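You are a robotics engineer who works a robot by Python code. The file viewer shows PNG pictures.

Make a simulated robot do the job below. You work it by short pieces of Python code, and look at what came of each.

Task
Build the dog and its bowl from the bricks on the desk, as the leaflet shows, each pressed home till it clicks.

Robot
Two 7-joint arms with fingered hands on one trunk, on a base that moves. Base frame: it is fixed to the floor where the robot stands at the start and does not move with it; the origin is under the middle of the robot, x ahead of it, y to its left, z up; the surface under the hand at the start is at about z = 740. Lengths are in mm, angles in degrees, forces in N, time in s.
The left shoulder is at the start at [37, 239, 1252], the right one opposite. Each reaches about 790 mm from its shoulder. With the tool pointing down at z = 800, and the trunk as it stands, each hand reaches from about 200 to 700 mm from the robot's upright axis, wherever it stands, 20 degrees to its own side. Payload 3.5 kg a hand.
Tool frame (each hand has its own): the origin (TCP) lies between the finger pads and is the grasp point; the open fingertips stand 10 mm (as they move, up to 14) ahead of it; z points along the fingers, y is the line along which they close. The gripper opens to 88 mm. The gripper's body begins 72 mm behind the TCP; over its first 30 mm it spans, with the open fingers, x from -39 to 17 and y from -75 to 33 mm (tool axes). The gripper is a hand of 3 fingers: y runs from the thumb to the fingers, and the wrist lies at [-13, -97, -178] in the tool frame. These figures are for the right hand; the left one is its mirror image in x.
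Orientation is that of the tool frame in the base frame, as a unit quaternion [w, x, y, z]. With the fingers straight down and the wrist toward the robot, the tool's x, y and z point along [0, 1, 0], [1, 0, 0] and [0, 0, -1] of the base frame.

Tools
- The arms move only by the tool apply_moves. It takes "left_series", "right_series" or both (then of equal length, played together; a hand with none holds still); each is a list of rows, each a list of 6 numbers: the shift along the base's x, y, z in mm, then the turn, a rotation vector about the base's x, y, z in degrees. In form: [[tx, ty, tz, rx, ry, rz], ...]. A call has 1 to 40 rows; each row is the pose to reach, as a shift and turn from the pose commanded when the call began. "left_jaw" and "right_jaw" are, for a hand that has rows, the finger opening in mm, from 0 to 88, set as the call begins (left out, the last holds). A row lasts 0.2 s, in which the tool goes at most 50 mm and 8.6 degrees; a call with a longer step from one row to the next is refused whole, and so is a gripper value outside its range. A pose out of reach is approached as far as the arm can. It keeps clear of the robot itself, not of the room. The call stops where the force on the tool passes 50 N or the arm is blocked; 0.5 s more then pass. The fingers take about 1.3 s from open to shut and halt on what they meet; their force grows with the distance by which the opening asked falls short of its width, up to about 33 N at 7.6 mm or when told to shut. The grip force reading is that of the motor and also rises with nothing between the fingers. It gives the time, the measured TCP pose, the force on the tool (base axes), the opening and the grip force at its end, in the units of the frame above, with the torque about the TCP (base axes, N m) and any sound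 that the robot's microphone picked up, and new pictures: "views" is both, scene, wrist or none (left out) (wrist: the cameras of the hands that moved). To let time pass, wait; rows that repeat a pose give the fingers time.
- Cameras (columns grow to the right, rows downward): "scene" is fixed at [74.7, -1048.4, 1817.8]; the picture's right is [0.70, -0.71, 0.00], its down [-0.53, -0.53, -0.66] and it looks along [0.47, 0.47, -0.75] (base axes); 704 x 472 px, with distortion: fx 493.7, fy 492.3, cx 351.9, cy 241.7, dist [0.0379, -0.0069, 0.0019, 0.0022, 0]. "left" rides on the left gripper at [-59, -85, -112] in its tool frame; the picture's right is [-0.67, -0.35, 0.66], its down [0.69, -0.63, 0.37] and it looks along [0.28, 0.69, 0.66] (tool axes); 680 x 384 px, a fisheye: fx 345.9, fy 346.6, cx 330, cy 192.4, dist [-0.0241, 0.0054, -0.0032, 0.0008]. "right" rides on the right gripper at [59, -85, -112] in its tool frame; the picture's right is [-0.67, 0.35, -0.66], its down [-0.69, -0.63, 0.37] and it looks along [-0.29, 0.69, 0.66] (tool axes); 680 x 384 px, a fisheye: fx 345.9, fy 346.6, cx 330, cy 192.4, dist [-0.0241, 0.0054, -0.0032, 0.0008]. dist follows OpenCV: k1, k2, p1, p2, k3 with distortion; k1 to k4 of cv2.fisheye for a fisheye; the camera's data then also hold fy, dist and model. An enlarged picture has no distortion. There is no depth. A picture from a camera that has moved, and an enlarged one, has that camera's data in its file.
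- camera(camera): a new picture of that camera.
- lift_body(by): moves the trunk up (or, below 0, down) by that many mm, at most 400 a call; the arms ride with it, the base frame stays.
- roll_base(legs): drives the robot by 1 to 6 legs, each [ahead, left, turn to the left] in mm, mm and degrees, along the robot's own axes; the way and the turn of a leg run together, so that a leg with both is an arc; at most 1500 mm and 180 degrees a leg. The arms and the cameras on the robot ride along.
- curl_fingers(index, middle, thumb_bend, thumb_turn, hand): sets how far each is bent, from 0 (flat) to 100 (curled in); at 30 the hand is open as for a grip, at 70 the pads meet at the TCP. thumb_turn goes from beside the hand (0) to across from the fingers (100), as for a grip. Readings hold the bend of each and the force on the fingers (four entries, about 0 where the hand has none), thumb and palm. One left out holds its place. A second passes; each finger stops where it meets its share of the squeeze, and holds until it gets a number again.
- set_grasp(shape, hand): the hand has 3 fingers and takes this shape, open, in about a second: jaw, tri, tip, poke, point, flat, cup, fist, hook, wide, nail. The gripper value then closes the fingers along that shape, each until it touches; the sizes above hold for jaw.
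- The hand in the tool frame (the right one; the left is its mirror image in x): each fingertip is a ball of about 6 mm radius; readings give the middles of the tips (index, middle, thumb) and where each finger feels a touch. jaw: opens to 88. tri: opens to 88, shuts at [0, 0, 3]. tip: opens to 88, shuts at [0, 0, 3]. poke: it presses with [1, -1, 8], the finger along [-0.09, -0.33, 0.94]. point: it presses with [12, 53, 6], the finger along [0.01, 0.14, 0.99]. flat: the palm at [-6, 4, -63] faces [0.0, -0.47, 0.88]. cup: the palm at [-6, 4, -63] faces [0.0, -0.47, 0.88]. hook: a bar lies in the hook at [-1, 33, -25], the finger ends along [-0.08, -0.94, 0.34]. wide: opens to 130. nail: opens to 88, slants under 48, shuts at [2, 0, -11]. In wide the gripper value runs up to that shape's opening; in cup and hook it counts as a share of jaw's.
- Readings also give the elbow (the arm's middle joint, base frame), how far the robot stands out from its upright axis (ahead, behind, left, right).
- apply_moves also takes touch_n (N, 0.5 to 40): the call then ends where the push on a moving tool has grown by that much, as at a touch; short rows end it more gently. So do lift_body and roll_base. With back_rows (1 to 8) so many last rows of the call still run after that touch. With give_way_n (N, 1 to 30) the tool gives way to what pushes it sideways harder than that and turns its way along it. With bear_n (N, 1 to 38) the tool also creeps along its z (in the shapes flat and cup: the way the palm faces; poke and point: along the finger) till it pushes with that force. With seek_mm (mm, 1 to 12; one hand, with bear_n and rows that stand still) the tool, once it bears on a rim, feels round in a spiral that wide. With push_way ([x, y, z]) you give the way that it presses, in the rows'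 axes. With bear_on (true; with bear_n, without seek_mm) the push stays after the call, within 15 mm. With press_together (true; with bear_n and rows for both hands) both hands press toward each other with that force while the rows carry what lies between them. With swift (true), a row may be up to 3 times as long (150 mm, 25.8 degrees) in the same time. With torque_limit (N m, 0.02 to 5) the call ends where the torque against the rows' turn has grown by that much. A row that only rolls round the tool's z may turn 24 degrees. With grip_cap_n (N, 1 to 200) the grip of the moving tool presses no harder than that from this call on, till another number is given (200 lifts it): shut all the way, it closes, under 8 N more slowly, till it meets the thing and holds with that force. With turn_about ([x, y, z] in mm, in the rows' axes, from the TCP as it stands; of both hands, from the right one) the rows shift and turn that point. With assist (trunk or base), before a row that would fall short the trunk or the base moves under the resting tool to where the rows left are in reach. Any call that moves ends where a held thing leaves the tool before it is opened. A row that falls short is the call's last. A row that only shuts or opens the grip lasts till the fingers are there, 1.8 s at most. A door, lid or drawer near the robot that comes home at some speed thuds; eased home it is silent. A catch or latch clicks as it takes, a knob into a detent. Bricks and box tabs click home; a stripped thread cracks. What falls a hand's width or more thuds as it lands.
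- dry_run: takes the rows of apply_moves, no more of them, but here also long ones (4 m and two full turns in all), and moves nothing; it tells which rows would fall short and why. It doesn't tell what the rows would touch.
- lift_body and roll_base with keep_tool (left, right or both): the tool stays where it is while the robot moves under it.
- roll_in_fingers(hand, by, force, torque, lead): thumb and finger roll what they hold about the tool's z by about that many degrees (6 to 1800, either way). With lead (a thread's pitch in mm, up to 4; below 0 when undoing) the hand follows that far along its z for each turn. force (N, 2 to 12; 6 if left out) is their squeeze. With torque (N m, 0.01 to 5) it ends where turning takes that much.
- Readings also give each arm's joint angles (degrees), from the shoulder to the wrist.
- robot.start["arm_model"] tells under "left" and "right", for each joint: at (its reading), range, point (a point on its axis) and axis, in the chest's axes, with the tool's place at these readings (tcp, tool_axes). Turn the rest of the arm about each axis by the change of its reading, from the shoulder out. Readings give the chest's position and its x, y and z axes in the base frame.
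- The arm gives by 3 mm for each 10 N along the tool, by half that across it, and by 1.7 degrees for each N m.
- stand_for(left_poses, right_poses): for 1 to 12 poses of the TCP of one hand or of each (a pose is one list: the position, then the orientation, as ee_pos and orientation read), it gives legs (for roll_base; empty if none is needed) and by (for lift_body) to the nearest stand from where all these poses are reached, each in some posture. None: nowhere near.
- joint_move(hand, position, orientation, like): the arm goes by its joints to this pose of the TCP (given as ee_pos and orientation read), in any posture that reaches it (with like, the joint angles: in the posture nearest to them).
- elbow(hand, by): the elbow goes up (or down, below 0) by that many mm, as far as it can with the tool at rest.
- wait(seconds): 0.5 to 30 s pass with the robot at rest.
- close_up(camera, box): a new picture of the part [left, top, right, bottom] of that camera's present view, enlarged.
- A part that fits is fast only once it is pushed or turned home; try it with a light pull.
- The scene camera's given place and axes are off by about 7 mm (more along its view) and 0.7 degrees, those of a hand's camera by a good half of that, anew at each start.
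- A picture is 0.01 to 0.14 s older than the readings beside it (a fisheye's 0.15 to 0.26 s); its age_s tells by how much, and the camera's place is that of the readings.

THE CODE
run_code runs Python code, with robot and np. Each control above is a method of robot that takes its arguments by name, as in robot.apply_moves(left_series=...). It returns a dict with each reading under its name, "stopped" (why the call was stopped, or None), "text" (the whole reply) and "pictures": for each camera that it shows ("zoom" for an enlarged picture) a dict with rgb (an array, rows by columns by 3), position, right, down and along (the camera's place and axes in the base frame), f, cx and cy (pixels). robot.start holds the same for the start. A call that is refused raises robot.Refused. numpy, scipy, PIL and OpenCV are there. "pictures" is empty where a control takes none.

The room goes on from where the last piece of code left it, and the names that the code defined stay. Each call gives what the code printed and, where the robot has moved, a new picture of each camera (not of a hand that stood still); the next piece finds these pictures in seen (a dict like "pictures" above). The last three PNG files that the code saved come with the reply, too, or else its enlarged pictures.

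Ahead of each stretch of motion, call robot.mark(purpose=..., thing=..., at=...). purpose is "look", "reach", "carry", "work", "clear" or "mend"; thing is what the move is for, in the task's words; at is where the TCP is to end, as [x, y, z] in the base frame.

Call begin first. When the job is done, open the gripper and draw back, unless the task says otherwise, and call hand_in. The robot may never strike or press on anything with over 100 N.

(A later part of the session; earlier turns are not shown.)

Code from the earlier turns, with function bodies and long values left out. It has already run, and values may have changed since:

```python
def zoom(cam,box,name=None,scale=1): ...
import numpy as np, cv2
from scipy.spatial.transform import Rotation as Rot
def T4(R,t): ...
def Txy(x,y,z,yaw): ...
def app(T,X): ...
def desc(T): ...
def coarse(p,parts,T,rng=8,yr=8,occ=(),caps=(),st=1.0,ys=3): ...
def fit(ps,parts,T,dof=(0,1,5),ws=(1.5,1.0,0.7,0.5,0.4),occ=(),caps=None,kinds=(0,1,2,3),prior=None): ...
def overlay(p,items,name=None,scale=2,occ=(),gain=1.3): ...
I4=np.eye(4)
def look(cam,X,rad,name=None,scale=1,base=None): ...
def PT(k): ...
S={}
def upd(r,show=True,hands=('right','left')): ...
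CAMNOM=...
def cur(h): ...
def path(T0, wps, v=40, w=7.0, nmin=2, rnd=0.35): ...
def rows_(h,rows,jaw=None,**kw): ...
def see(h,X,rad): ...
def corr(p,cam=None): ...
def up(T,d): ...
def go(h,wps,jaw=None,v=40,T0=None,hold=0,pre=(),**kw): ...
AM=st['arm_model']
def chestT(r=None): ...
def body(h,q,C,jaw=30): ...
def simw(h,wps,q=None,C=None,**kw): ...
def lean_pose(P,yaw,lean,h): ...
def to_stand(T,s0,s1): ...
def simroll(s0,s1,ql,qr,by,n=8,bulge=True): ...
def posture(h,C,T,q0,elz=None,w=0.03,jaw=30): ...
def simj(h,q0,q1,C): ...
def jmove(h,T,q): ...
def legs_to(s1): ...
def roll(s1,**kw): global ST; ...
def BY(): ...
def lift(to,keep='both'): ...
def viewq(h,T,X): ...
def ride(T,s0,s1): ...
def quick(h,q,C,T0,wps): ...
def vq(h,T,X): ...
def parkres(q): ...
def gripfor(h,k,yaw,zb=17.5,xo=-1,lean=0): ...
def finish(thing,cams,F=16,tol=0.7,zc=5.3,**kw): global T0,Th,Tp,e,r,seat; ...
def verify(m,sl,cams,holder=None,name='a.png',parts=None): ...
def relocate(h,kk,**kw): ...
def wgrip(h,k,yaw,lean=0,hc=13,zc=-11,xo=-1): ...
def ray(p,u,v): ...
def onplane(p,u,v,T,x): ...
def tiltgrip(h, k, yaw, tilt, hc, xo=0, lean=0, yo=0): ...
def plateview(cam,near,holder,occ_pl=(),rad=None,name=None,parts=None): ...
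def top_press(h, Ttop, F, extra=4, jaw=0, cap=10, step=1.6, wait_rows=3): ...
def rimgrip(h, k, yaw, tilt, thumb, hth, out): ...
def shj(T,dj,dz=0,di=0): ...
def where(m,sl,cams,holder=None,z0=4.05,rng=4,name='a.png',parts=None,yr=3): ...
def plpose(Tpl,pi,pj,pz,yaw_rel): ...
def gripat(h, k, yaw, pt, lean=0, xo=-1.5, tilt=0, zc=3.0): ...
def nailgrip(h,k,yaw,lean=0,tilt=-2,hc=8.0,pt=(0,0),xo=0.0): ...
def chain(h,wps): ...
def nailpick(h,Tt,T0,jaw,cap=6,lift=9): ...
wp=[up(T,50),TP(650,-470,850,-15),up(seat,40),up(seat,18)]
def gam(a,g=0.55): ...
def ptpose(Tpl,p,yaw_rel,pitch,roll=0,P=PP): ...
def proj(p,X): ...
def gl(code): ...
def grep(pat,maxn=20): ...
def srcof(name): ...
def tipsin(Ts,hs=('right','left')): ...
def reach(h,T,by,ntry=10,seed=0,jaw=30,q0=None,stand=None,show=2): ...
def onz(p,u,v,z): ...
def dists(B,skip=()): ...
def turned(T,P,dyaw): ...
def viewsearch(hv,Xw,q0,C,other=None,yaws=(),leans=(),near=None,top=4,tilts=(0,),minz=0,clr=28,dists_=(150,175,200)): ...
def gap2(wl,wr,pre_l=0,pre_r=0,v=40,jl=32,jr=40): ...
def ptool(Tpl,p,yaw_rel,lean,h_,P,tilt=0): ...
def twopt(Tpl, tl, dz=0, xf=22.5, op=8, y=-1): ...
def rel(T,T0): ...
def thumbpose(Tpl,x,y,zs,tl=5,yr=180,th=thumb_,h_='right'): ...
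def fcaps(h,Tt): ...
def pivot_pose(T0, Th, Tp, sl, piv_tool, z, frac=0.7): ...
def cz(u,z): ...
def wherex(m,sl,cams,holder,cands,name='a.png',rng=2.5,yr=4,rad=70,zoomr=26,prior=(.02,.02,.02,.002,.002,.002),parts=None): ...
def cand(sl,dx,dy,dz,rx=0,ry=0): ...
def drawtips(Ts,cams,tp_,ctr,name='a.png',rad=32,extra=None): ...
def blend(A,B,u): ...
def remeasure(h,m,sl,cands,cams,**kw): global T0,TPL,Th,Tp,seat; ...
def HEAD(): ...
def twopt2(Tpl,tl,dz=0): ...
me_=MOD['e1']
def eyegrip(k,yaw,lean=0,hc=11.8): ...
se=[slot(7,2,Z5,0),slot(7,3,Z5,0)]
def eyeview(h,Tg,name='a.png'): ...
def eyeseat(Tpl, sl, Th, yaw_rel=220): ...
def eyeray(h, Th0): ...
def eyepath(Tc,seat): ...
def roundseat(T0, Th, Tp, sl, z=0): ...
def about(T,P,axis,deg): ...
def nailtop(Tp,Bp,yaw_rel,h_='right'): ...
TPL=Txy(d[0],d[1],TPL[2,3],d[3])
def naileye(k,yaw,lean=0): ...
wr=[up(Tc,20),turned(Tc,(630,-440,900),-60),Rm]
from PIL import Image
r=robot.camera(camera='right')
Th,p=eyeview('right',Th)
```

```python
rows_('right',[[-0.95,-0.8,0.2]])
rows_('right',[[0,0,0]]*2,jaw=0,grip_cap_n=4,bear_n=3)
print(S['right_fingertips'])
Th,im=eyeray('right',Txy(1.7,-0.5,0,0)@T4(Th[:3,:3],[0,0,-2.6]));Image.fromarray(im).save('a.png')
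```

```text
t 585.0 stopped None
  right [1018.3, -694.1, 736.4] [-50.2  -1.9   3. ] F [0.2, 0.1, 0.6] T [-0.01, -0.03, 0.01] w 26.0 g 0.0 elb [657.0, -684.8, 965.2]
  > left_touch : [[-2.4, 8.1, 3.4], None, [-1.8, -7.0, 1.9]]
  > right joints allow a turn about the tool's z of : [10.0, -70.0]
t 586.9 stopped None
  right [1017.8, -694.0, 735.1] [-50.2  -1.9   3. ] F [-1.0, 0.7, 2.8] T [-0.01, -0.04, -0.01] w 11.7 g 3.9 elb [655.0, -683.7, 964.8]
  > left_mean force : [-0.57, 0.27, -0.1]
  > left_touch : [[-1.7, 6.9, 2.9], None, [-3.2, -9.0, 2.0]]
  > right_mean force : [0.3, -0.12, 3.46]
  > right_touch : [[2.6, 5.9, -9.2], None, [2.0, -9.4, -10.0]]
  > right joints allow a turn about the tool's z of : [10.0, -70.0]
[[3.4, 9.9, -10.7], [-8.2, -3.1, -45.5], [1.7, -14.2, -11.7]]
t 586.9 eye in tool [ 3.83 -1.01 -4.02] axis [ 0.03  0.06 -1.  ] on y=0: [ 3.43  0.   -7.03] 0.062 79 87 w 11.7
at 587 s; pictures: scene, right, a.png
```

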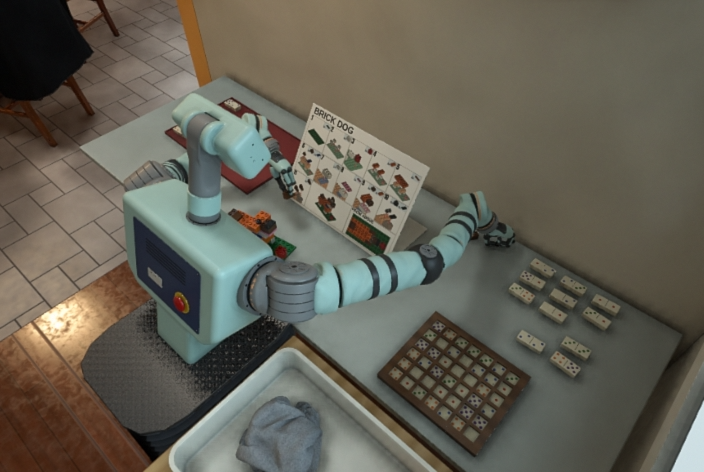

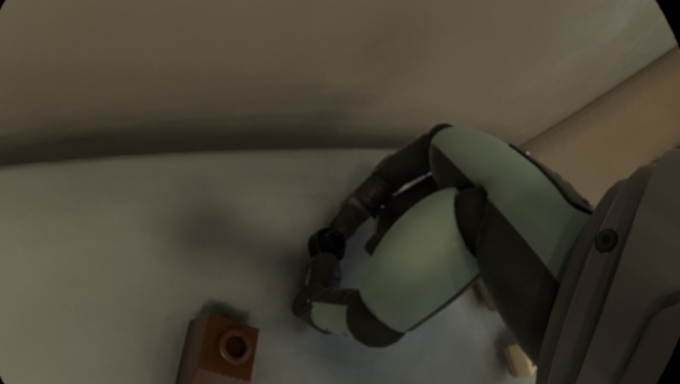

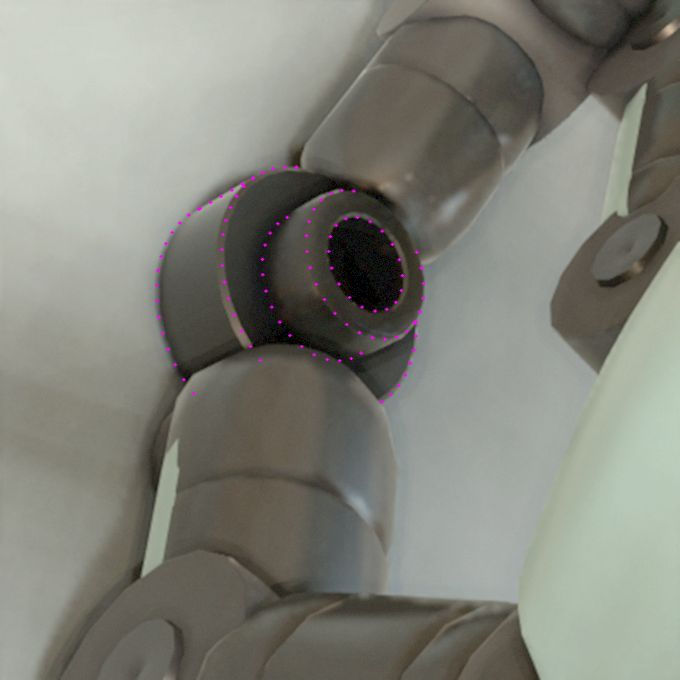

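```python
print([desc(x) for x in wr] if isinstance(wr,list) else wr)
print([desc(x) for x in wp] if isinstance(wp,list) else wp)
print(desc(TPL),desc(cur('left')))
Th_=T4(Rot.from_rotvec([np.radians(0),0,0]).as_matrix()@Th[:3,:3],Th[:3,3])
sl,seat=eyeseat(TPL,se[1],Th_,220);print(desc(seat))
T0=cur('right')
wps=[turned(T0,(985,-690,790),5),turned(T0,(800,-660,830),15),turned(T0,(640,-560,890),90),turned(T0,(560,-380,905),160),up(seat,35),up(seat,10)]
print([desc(w) for w in wps])
simw('right',wps)
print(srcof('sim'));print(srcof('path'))
```

```text
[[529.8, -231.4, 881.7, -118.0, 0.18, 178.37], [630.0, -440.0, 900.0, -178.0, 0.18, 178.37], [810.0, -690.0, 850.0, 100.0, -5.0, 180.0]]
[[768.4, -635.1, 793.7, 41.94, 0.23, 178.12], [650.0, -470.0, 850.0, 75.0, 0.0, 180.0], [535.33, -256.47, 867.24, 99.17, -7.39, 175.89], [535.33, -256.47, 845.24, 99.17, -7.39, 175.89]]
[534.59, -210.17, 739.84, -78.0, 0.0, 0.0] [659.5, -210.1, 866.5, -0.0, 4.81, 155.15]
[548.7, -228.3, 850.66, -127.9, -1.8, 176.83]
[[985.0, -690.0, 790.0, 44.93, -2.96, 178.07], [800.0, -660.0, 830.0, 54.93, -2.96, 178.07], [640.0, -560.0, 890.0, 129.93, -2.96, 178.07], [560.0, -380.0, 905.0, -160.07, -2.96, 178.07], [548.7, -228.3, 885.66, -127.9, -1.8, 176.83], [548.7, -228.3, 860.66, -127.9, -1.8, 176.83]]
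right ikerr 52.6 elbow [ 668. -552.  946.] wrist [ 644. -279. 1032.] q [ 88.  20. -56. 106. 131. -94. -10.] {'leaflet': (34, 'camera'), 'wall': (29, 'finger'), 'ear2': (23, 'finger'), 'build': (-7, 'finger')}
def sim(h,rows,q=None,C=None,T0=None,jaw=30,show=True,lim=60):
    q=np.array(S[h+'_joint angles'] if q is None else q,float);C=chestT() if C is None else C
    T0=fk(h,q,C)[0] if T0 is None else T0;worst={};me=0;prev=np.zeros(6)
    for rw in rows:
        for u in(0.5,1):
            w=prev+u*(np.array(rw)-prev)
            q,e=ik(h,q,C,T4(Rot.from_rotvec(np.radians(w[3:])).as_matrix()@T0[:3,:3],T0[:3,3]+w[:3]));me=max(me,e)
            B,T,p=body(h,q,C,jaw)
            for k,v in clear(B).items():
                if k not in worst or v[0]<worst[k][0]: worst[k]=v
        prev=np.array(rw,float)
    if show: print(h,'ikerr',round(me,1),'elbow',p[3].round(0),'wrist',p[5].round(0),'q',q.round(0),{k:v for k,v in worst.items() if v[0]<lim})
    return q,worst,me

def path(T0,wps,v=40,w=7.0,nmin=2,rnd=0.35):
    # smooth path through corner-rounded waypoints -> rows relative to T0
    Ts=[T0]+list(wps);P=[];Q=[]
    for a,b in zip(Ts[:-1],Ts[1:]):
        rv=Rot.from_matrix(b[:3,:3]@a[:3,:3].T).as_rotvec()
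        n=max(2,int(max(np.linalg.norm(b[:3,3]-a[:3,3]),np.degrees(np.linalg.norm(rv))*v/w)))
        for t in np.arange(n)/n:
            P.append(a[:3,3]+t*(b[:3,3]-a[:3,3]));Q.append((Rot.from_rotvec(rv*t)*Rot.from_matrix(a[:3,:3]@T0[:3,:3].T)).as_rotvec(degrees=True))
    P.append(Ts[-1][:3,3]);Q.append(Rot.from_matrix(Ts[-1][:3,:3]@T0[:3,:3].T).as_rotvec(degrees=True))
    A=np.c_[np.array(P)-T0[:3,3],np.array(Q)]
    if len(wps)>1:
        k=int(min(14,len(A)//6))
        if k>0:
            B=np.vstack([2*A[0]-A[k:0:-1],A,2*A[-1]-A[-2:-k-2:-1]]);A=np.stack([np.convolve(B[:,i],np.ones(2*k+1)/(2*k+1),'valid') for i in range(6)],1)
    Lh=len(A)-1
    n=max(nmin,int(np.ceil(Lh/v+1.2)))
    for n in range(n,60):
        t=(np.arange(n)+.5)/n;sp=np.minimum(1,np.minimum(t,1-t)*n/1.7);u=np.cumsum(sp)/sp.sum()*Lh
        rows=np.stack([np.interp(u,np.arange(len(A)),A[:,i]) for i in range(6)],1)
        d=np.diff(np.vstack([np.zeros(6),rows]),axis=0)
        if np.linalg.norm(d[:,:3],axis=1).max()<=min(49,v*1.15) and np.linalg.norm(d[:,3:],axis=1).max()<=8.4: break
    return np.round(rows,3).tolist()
at 587 s; pictures: none, as the robot has not moved
```

```python
w1=[turned(T0,(1008,-694,765),2),turned(T0,(900,-690,785),25)]
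q1,_,_=simw('right',w1)
w2=[turned(T0,(770,-650,800),55),turned(T0,(640,-520,860),115),turned(T0,(565,-370,895),170),up(seat,32),up(seat,12)]
q2,_,_=simw('right',w2,q=q1)
print(np.array(AM['right']['range']).tolist())
chain('right',w1+w2)
print(len(path(w1[-1],w2,45)))
```

```text
right ikerr 0.1 elbow [ 562. -821. 1010.] wrist [ 798. -666.  959.] q [ 71.  77. -61.  96.  70. -75.  99.] {'wall': (28, 'finger'), 'ear2': (22, 'finger')}
right ikerr 0.1 elbow [ 680. -562.  998.] wrist [ 644. -279. 1034.] q [ 97.  25. -66. 106. 134. -80. -19.] {'build': (-5, 'finger')}
[[-66.0, 170.0], [-23.0, 147.0], [-147.0, 147.0], [2.0, 144.0], [-164.0, 164.0], [-164.0, 164.0], [-172.0, 172.0]]
every row is in reach
26
at 587 s; pictures: scene
```

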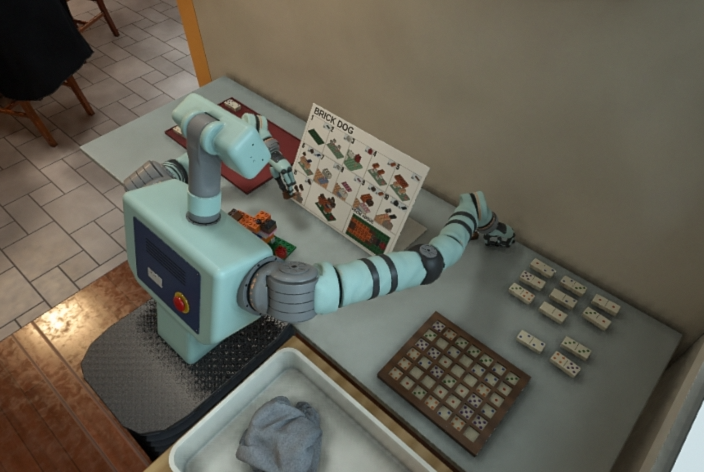

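```python
Bl=body('left',np.array(S['left_joint angles'],float),chestT(),32)[0];Br=body('right',q2,chestT(),14)[0]
print('gap',(np.linalg.norm(Bl[:,None,:3]-Br[None,:,:3],axis=2)-Bl[:,None,3]-Br[None,:,3]).min())
robot.mark(purpose='carry',thing='second eye',at=[float(v) for v in seat[:3,3].round()])
go('right',w1,v=35,pre=[[0,0,5],[-1,0,12]])
Th,im=eyeray('right',Th);Image.fromarray(im).save('a.png')
```

```text
gap 23.036839212714668
t 589.5 stopped None
  right [900.4, -691.5, 784.1] [-25.2  -2.1   3.1] F [0.8, 0.7, 0.1] T [0.01, -0.02, -0.01] w 9.9 g 3.9 elb [555.0, -823.8, 1010.8]
  > left_touch : [[-1.7, 7.7, 2.7], None, [-2.2, -7.4, 2.6]]
  > right_touch : [[5.7, 4.0, -7.1], None, [4.4, -10.7, -6.3]]
  > right joints allow a turn about the tool's z of : [60.0, -130.0]
t 589.5 eye in tool [ 4.16 -1.64 -7.2 ] axis [ 0.05 -0.16 -0.99] on y=0: [ 2.85  0.   -8.33] 0.068 34 99 w 9.9
at 590 s; pictures: scene, right, a.png
```

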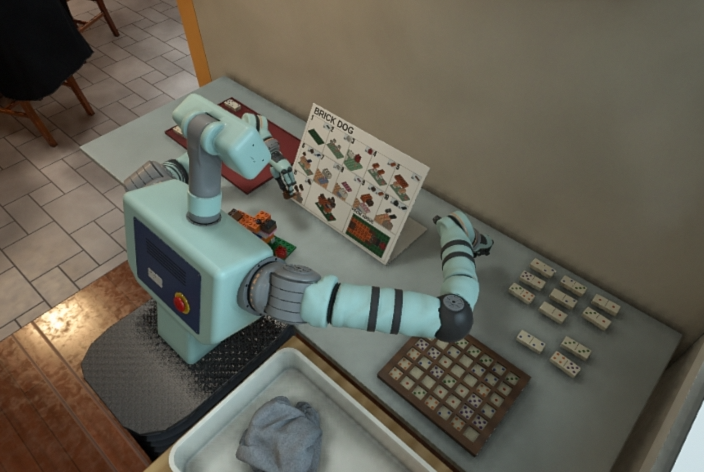

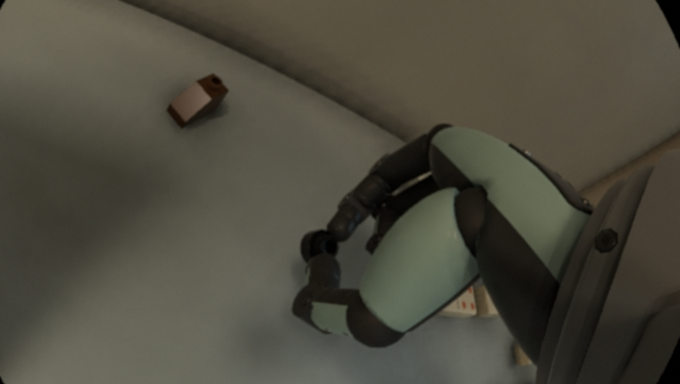

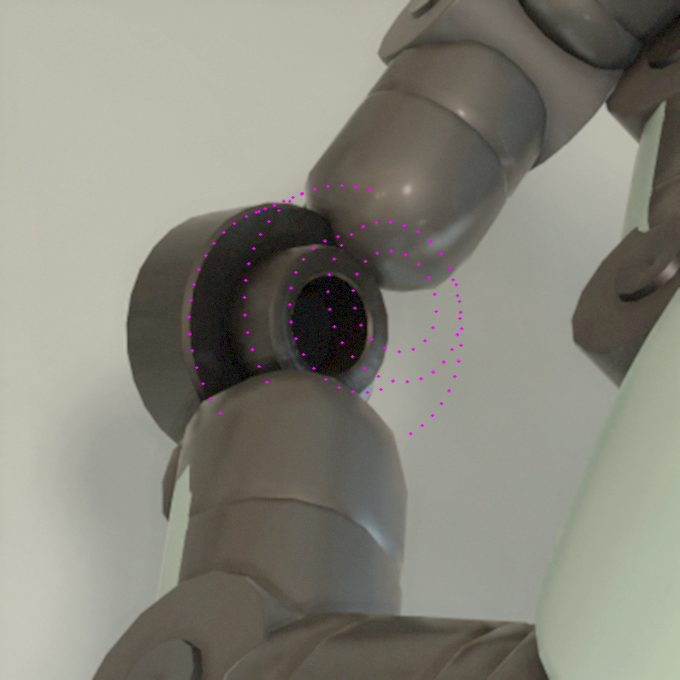

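```python
print(S['right_fingertips'])
p=see('right',app(cur('right'),[6,-2,-8]),20);p['caps']=[(c_,r_-0.3) for c_,r_ in p['caps']]
res_=[]
for dx in (6,7.5,9):
  for tl in (-5,-15):
    T_=T4(Rot.from_rotvec([np.radians(tl),0,0]).as_matrix()@np.diag([1,-1,-1.]),[dx,-1,-3.5])
    T=coarse(p,[(me_,I4)],p['tool']@T_,rng=2,yr=0,ys=1,caps=p['caps'],st=0.5)
    T,inf=fit(p,me_,T,dof=(0,1,2,3,4),ws=(1.2,1,.7,.5,.4,.3),prior=[.01,.01,.01,.001,.001,0])
    Th_=np.linalg.inv(p['tool'])@T;res_.append((inf['used']/inf['n']-inf['med'],T,Th_));print(Th_[:3,3].round(2),Th_[:3,2].round(2),inf['med'],inf['used'],inf['n'])
b_=max(res_,key=lambda r:r[0]);p2=dict(p);p2['rgb']=gam(p['rgb'],.55);overlay(p2,[(me_,b_[1])],'a.png',1)
```

```text
[[3.2, 8.7, -9.8], [-8.1, -1.3, -46.1], [1.7, -14.2, -11.7]]
[ 5.14 -0.24 -0.2 ] [-0.11 -0.17 -0.98] 0.035 72 81
[ 5.12 -0.19 -0.14] [-0.12 -0.17 -0.98] 0.04 71 79
[ 5.15 -0.24 -0.22] [-0.11 -0.17 -0.98] 0.036 73 81
[ 5.12 -0.19 -0.14] [-0.12 -0.17 -0.98] 0.04 70 79
[ 5.22 -0.65 -0.12] [-0.13 -0.08 -0.99] 0.061 60 80
[ 5.12 -0.19 -0.14] [-0.12 -0.17 -0.98] 0.039 71 79
at 590 s; pictures: a.png
```

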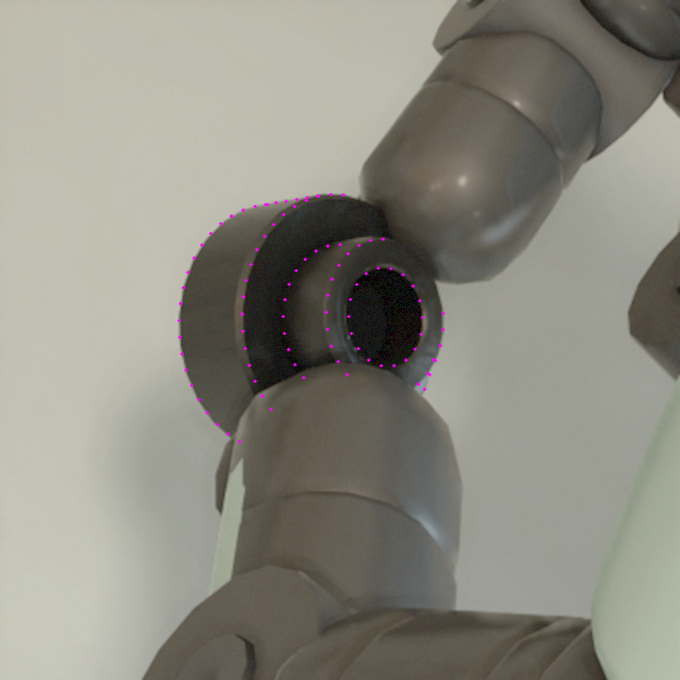

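```python
Th=b_[2]
def eyefit(Th0,name='a.png'):
    p=see('right',app(cur('right'),[5,-2,-6]),20);p['caps']=[(c_,r_-0.3) for c_,r_ in p['caps']]
    res_=[]
    for d_ in ([0,0,0],[1.5,0,1],[-1.5,0,-1],[0,-1.5,0]):
        T_=Th0.copy();T_[:3,3]+=d_
        T=coarse(p,[(me_,I4)],p['tool']@T_,rng=1.5,yr=0,ys=1,caps=p['caps'],st=0.5)
        T,inf=fit(p,me_,T,dof=(0,1,2,3,4),ws=(1.2,1,.7,.5,.4,.3),prior=[.01,.01,.01,.001,.001,0])
        res_.append((inf['used']/inf['n']-inf['med'],T,np.linalg.inv(p['tool'])@T,inf))
    b=max(res_,key=lambda r:r[0]);Th_=b[2];inf=b[3];c=CAMNOM['right'][:3,3];X=app(Th_,[0,0,6]);X=c+(X-c)*(-2-c[1])/(X[1]-c[1])
    print('t',S['time_s'],Th_[:3,3].round(2),Th_[:3,2].round(2),'ray',X.round(2),inf['med'],inf['used'],inf['n'],'w',S['right_grip_width'],S['right_fingertips'][0],S['right_fingertips'][2])
    p2=dict(p);p2['rgb']=gam(p['rgb'],.55);overlay(p2,[(me_,b[1])],name,1);return Th_
Th=eyefit(Th)
upd(robot.wait(seconds=1.0))
Th=eyefit(Th)
```

```text
t 589.5 [ 5.15 -0.23 -0.18] [-0.12 -0.17 -0.98] ray [ 4.93 -2.   -6.99] 0.035 71 81 w 9.9 [3.2, 8.7, -9.8] [1.7, -14.2, -11.7]
t 590.5 stopped None
  right [900.4, -691.3, 784.1] [-25.2  -2.1   3.1] F [-0.1, -0.1, 0.0] T [0.02, 0.01, -0.01] w 9.9 g 4.2 elb [555.0, -823.8, 1010.8]
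  left [659.8, -210.6, 866.6] [-87.8 -24.8  -5.3] F [0.3, -0.8, 1.1] T [0.04, -0.01, -0.02] w 11.5 g 11.7 elb [477.0, 99.3, 846.6]
  > left_mean force : [0.04, 0.23, 0.05]
  > left_touch : [[-1.8, 6.7, 3.3], None, [-1.5, -8.2, 2.5]]
  > right_mean force : [-0.06, -0.11, 0.15]
  > right_touch : [[5.1, 5.3, -6.7], None, [3.6, -10.2, -6.5]]
t 590.5 [ 5.13 -0.22 -0.19] [-0.11 -0.17 -0.98] ray [ 4.94 -2.   -6.99] 0.04 71 81 w 9.9 [3.2, 8.7, -9.8] [1.7, -14.2, -11.7]
at 591 s; pictures: scene, a.png
```

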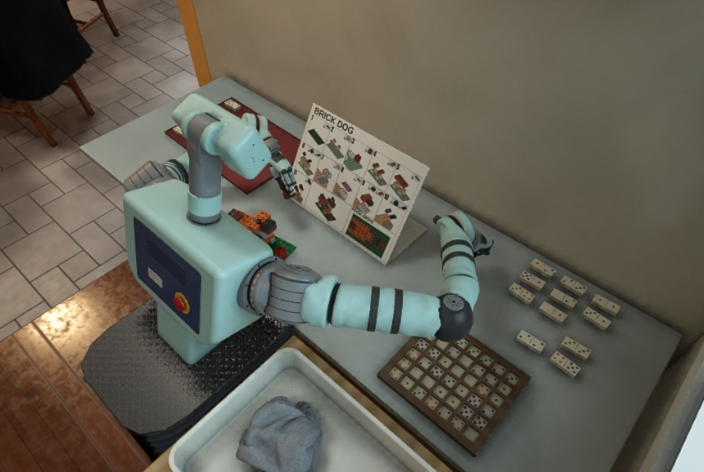

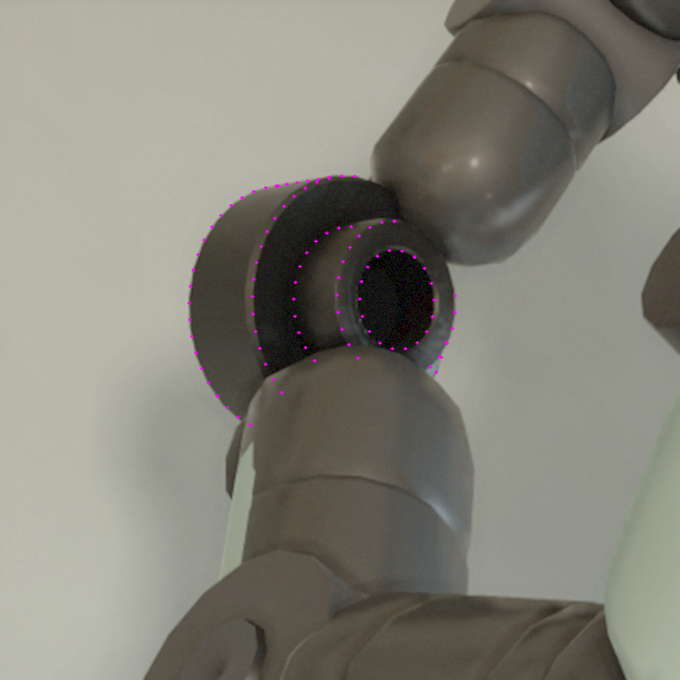

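```python
def parttilt(Th,u):
    a=Th[:3,2];b=np.array([0,0,-1.]);ax=np.cross(a,b);R_=Rot.from_rotvec(ax/np.linalg.norm(ax)*np.arcsin(np.linalg.norm(ax))*(1-u)).as_matrix()
    return T4(R_@Th[:3,:3],Th[:3,3])
sl,seat=eyeseat(TPL,se[1],parttilt(Th,0.65),220);print(desc(seat))
T0=turned(cur('right'),cur('right')[:3,3],0)
w2=[turned(T0,(770,-650,797),30),turned(T0,(640,-520,850),90),turned(T0,(565,-370,888),145),up(seat,32),up(seat,14)]
simw('right',w2)
go('right',w2,v=42,hold=1)
Th=eyefit(Th)
```

```text
[550.38, -227.79, 854.9, -127.51, 4.24, -173.46]
right ikerr 0.1 elbow [ 683. -552. 1031.] wrist [ 610. -275. 1057.] q [104.  25. -68. 111. 126. -80. -12.] {'build': (-3, 'finger')}
t 593.3 stopped stopped in row 12 (right hand): the held thing left the tool; the commanded pose is now the measured one
  right [688.5, -569.4, 831.1] [42.  -2.3  2.8] F [0.3, -0.5, -0.2] T [0.0, 0.03, -0.01] w 0.0 g 0.0 elb [455.7, -864.2, 1096.5]
  > left_touch : [[-1.8, 6.9, 2.3], None, [-1.3, -8.0, 2.0]]
  > right joints allow a turn about the tool's z of : [20.0, 0.0]
  > stopped in row 12 (right hand) : the held thing left the tool; the commanded pose is now the measured one
t 593.3 [ 16.65  -0.56 -16.84] [-0.77 -0.63 -0.08] ray [ 10.65  -2.   -14.54] 0.065 35 105 w 0.0 [2.7, 3.0, -10.5] [2.4, -6.9, -10.9]
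at 593 s; pictures: scene, right, a.png
```

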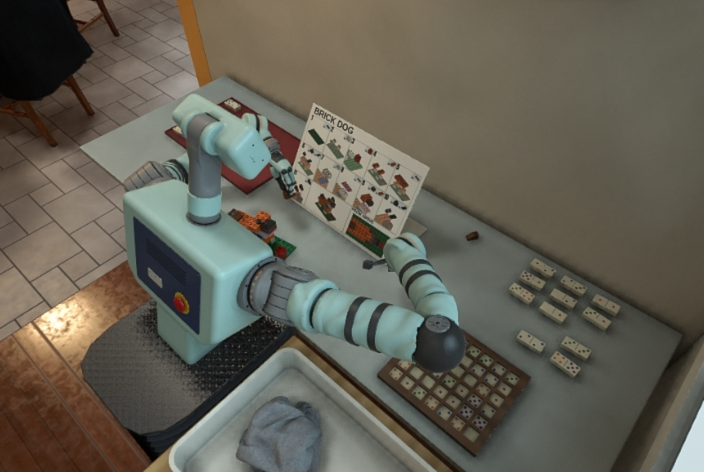

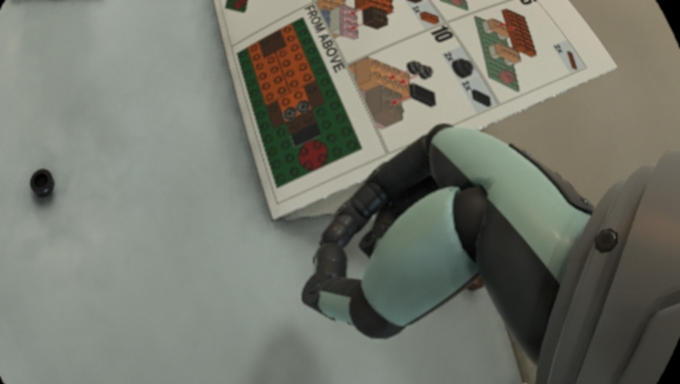

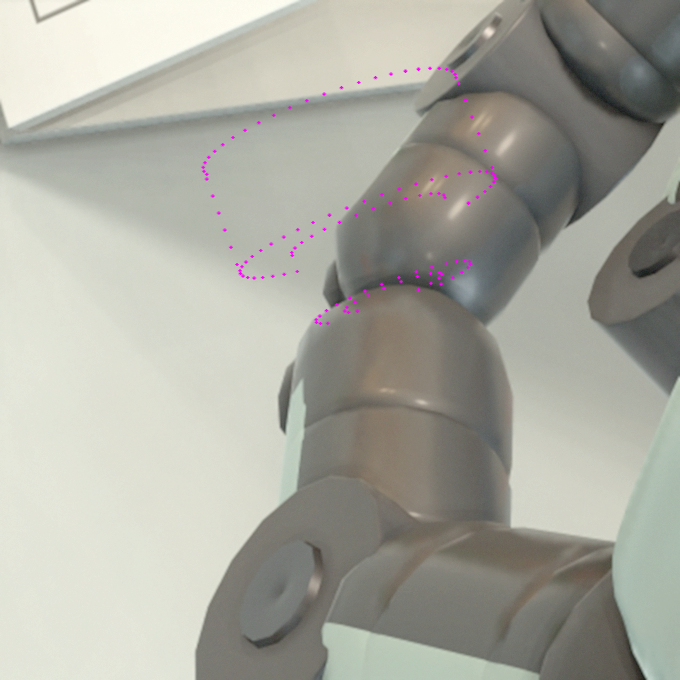

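```python
print(S.get('text','')[:200] if isinstance(S,dict) else '')
pr=corr(robot.camera(camera='right')['pictures']['right'],'right')
z=corr(zoom('right',[12,153,72,213],'a.png',1),'right')
d_=z['along'];X=z['position']+d_*(743-z['position'][2])/d_[2];print(X,z['position'],d_)
EX=X
ps=look('scene',X,45,'b.png')
```

```text
[ 801.71847311 -497.79210843  743.        ] [ 587.32185599 -589.01814569  940.51775576] [ 0.70189789  0.29865846 -0.64663938]
at 593 s; pictures: a.png, b.png
```

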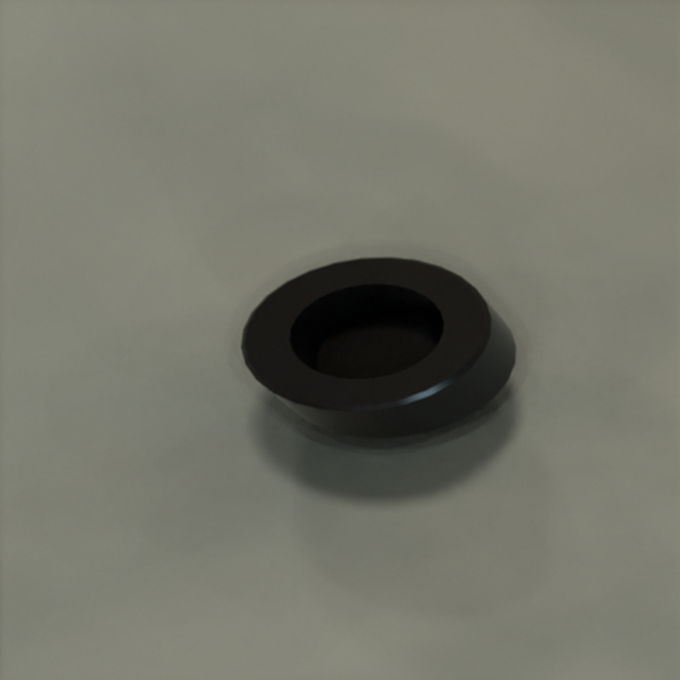

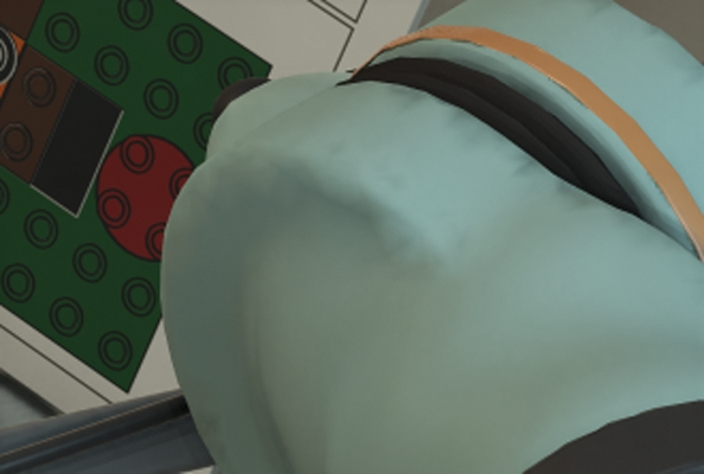

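```python
def pray(p,u,v,z_):
    d_=p['along']+p['right']*(u-p['cx'])/p['f']+p['down']*(v-p['cy'])/p['f'];return p['position']+d_*(z_-p['position'][2])/d_[2]
EX=pray(z,366,332,739+10.4);print(EX)
pz=see('right',EX-[0,0,5],22)
T_=T4(np.diag([1,-1,-1.]),EX)
T=coarse(pz,[(me_,I4)],T_,rng=3,yr=0,ys=1,st=0.5)
T,inf=fit(pz,me_,T,dof=(0,1),ws=(1.2,1,.7,.5,.4,.3));print(desc(T),inf['med'],inf['used'],inf['n'])
p2=dict(pz);p2['rgb']=gam(pz['rgb'],.5);overlay(p2,[(me_,T)],'a.png',1)
ps=look('scene',EX,45,'b.png')
print(vars(me_).keys(),me_.h,me_.a,me_.b)
```

```text
[ 571.8016805  -491.12014314  749.4       ]
[572.54, -491.64, 749.4, 0.0, 0.0, 180.0] 0.118 33 71
dict_keys(['nx', 'ny', 'kind', 'thin', 'h', 'a', 'b', 'studs', 'cyl', 'planes', 'E']) 6.3 7.74 7.74
at 593 s; pictures: a.png, b.png
```

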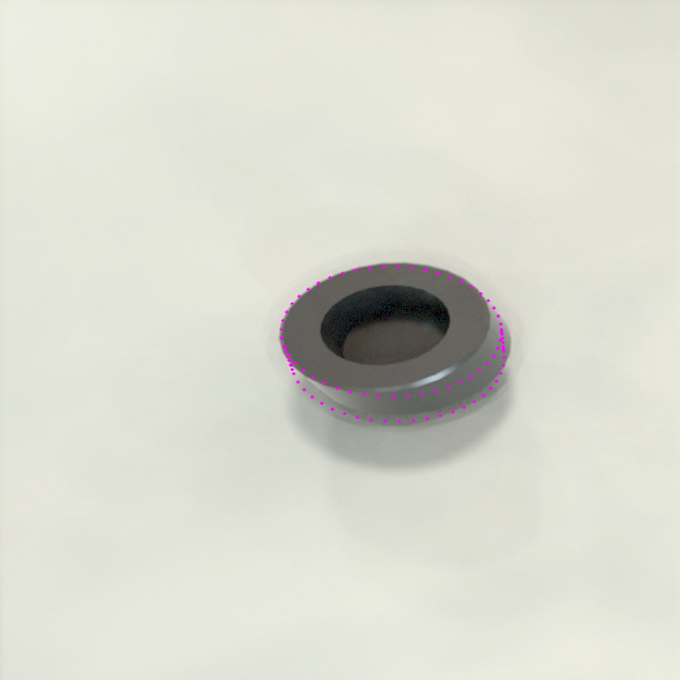

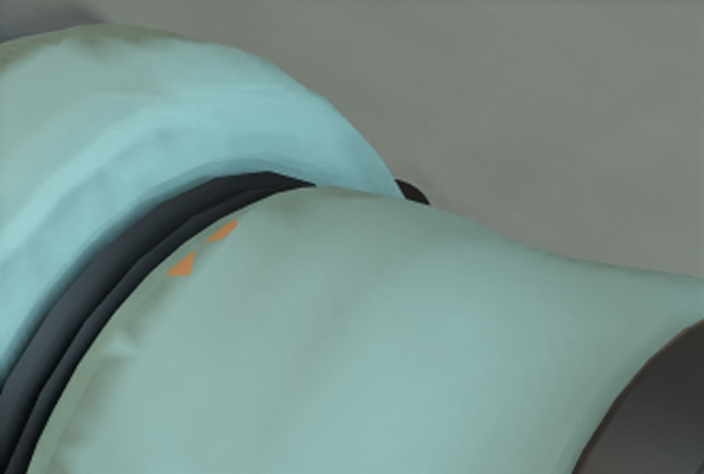

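```python
res_=[]
for rx in (-20,0,20):
  for ry in (-20,0,20):
    T_=T4(Rot.from_rotvec(np.radians([rx,ry,0])).as_matrix()@np.diag([1,-1,-1.]),EX)
    T=coarse(pz,[(me_,I4)],T_,rng=2,yr=0,ys=1,st=0.5)
    T,inf=fit(pz,me_,T,dof=(0,1,2,3,4),ws=(1.5,1.2,1,.7,.5,.4,.3),prior=[0,0,.005,0,0,0]);res_.append((inf['used']/inf['n']-inf['med'],T));print(T[:3,3].round(1),T[:3,2].round(2),inf['med'],inf['used'],inf['n'])
b_=max(res_,key=lambda r:r[0]);overlay(p2,[(me_,b_[1])],'a.png',1)
print(me_.cyl,me_.studs)
```

```text
[ 572.  -489.8  745. ] [ 0.31 -0.26 -0.91] 0.071 52 79
[ 571.8 -490.2  745.6] [ 0.23 -0.3  -0.93] 0.089 56 80
[ 574.1 -491.6  751.3] [-0.3  -0.21 -0.93] 0.063 37 76
[ 571.7 -490.2  748.1] [ 0.27 -0.06 -0.96] 0.037 64 72
[ 571.9 -490.5  748.1] [ 0.23 -0.   -0.97] 0.045 70 72
[ 574.1 -490.   747.1] [-0.5  -0.   -0.87] 0.065 42 72
[ 573.5 -496.4  757. ] [-0.03  0.41 -0.91] 0.052 56 66
[ 573.5 -496.4  756.8] [-0.04  0.42 -0.9 ] 0.065 57 65
[ 573.5 -496.2  756.4] [-0.12  0.44 -0.89] 0.056 50 65
[(0.0, 0.0, 4.65, 6.3, 10.35), (0, 0, 7.74, 0, 6.3)] [[0. 0.]]
at 593 s; pictures: a.png
```

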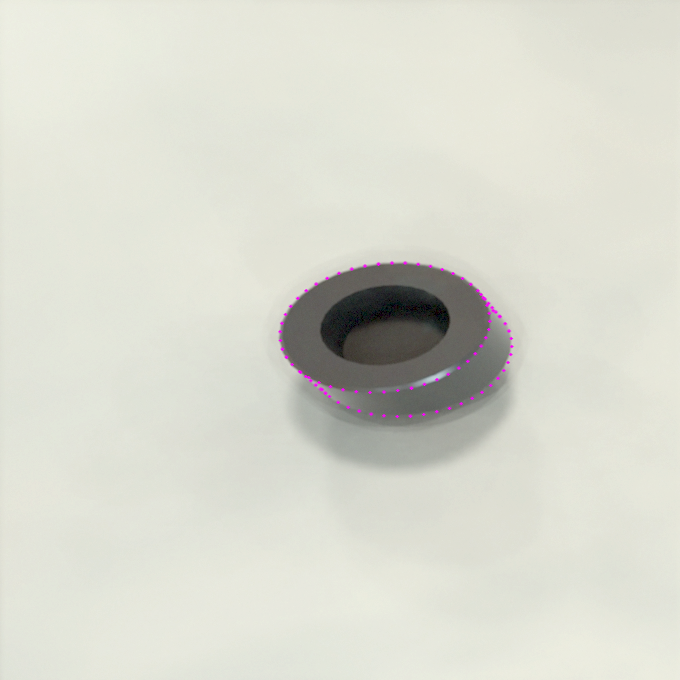

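```python
upd(robot.wait(seconds=1.0))
r=robot.camera(camera='right');Image.fromarray(r['pictures']['right']['rgb']).save('c.png')
pz=see('right',EX-[0,0,5],35)
p2=dict(pz);p2['rgb']=gam(pz['rgb'],.5);overlay(p2,[(me_,b_[1])],'a.png',1)
```

```text
t 594.5 stopped None
  right [688.4, -569.3, 831.2] [41.9 -2.2  2.9] F [0.2, -0.4, 0.1] T [0.0, 0.02, -0.02] w 0.0 g 3.6 elb [455.7, -864.2, 1096.5]
  left [659.0, -210.3, 867.8] [-87.8 -24.8  -5.3] F [-1.3, 0.0, 0.3] T [-0.01, 0.0, 0.05] w 11.5 g 11.7 elb [476.2, 99.5, 847.7]
  > left_mean force : [0.03, 0.23, 0.12]
  > left_touch : [[-1.7, 7.5, 2.7], None, [-1.6, -7.7, 2.2]]
  > right_mean force : [0.05, 0.11, -0.08]
at 594 s; pictures: scene, c.png, a.png
```

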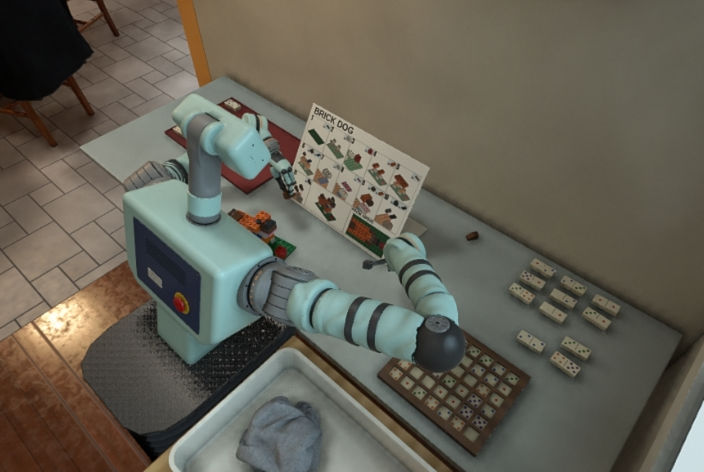

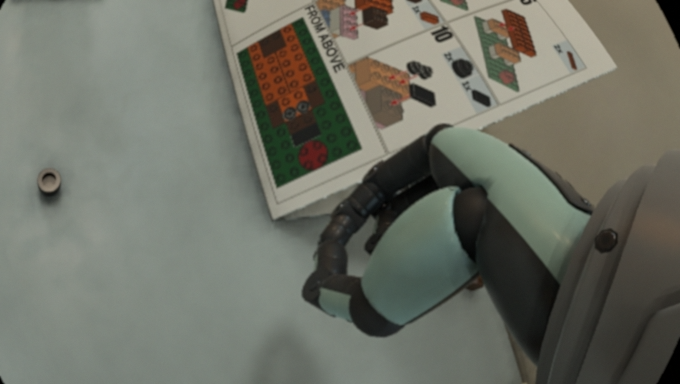

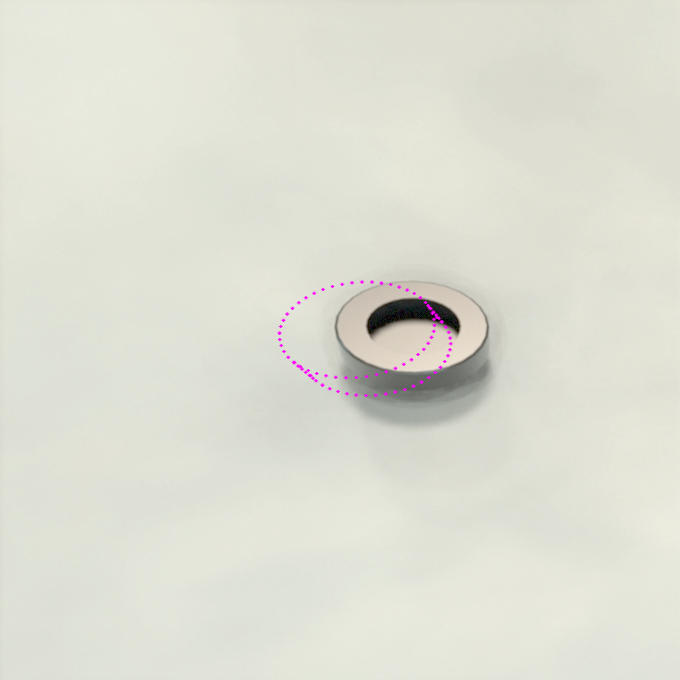

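```python
EX=pray(pz,412,326,739.3+10.35)
T=fit(pz,me_,T4(np.diag([1,-1,-1.]),EX),dof=(0,1),ws=(1.2,1,.7,.5,.4,.3))
print(T[0][:3,3],T[1]['med'],T[1]['used'],T[1]['n'])
EI=T[0];T3,inf=fit(pz,me_,EI,dof=(0,1,2,3,4),ws=(.7,.5,.4,.3),prior=[0,0,.01,0,0,0]);print(T3[:3,3],T3[:3,2],inf['med'])
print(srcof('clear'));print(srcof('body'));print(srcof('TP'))
PB=np.array([2.4,-2,-11.])
def pinch(X,psi,lam):
    T=lean_pose((0,0,0),psi,lam,'right');T[:3,:3]=T[:3,:3]@Rot.from_rotvec([np.radians(-2),0,0]).as_matrix();T[:3,3]=np.asarray(X,float)-T[:3,:3]@PB;return T
XC=app(EI,[0,0,2.6]);print(XC)
for psi in (30,60,90,120,142):
    for lam in(-45,45):
        T=pinch(XC,psi,lam);print(psi,lam,'z',T[:3,2].round(2),'cam z',app(T,[59,-85,-112]).round());reach('right',T,-205,ntry=5,show=1,jaw=20)
```

```text
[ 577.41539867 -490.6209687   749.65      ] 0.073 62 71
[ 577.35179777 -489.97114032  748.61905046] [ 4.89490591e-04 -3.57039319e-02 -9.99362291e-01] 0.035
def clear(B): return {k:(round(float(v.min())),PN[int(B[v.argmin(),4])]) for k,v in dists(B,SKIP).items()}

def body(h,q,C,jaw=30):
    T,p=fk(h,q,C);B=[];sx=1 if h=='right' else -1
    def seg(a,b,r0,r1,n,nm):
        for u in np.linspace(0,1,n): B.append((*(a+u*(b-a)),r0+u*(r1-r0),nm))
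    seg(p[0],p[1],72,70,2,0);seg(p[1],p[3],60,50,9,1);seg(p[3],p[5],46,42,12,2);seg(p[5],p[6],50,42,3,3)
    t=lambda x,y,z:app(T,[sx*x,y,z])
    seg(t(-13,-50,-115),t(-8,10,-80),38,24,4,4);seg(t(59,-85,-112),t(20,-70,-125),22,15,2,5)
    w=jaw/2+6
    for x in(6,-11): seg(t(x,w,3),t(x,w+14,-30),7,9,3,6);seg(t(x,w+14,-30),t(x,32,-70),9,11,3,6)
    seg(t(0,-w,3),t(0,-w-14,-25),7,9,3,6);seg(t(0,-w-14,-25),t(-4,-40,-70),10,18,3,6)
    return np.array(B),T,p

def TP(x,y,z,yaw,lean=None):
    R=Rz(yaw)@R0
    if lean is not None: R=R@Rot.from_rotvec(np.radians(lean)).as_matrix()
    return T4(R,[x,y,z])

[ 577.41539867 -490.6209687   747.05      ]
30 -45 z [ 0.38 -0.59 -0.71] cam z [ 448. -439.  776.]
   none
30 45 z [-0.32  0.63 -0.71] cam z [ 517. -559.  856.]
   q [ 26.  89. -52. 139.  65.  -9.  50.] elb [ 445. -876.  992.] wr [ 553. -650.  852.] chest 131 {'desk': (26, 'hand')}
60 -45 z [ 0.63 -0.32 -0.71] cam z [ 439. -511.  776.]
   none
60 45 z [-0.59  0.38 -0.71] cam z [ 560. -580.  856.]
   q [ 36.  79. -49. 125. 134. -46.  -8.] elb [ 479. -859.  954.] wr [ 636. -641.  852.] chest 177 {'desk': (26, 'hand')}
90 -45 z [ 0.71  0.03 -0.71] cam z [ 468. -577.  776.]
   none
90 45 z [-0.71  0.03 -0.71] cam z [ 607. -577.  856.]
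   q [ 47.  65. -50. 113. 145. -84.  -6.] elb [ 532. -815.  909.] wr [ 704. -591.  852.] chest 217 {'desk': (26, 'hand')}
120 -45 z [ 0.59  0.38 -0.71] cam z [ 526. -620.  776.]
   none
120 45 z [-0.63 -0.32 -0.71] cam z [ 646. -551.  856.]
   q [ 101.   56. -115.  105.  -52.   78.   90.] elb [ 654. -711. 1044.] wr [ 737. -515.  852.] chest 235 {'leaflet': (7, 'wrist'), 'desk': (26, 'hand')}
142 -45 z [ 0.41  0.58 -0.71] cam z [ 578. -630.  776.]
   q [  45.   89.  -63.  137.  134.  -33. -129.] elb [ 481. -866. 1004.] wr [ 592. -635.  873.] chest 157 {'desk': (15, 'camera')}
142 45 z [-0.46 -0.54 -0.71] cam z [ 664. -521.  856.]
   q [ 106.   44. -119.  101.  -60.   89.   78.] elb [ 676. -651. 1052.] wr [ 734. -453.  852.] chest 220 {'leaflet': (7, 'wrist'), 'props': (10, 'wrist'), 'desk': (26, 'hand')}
at 594 s; pictures: none, as the robot has not moved
```

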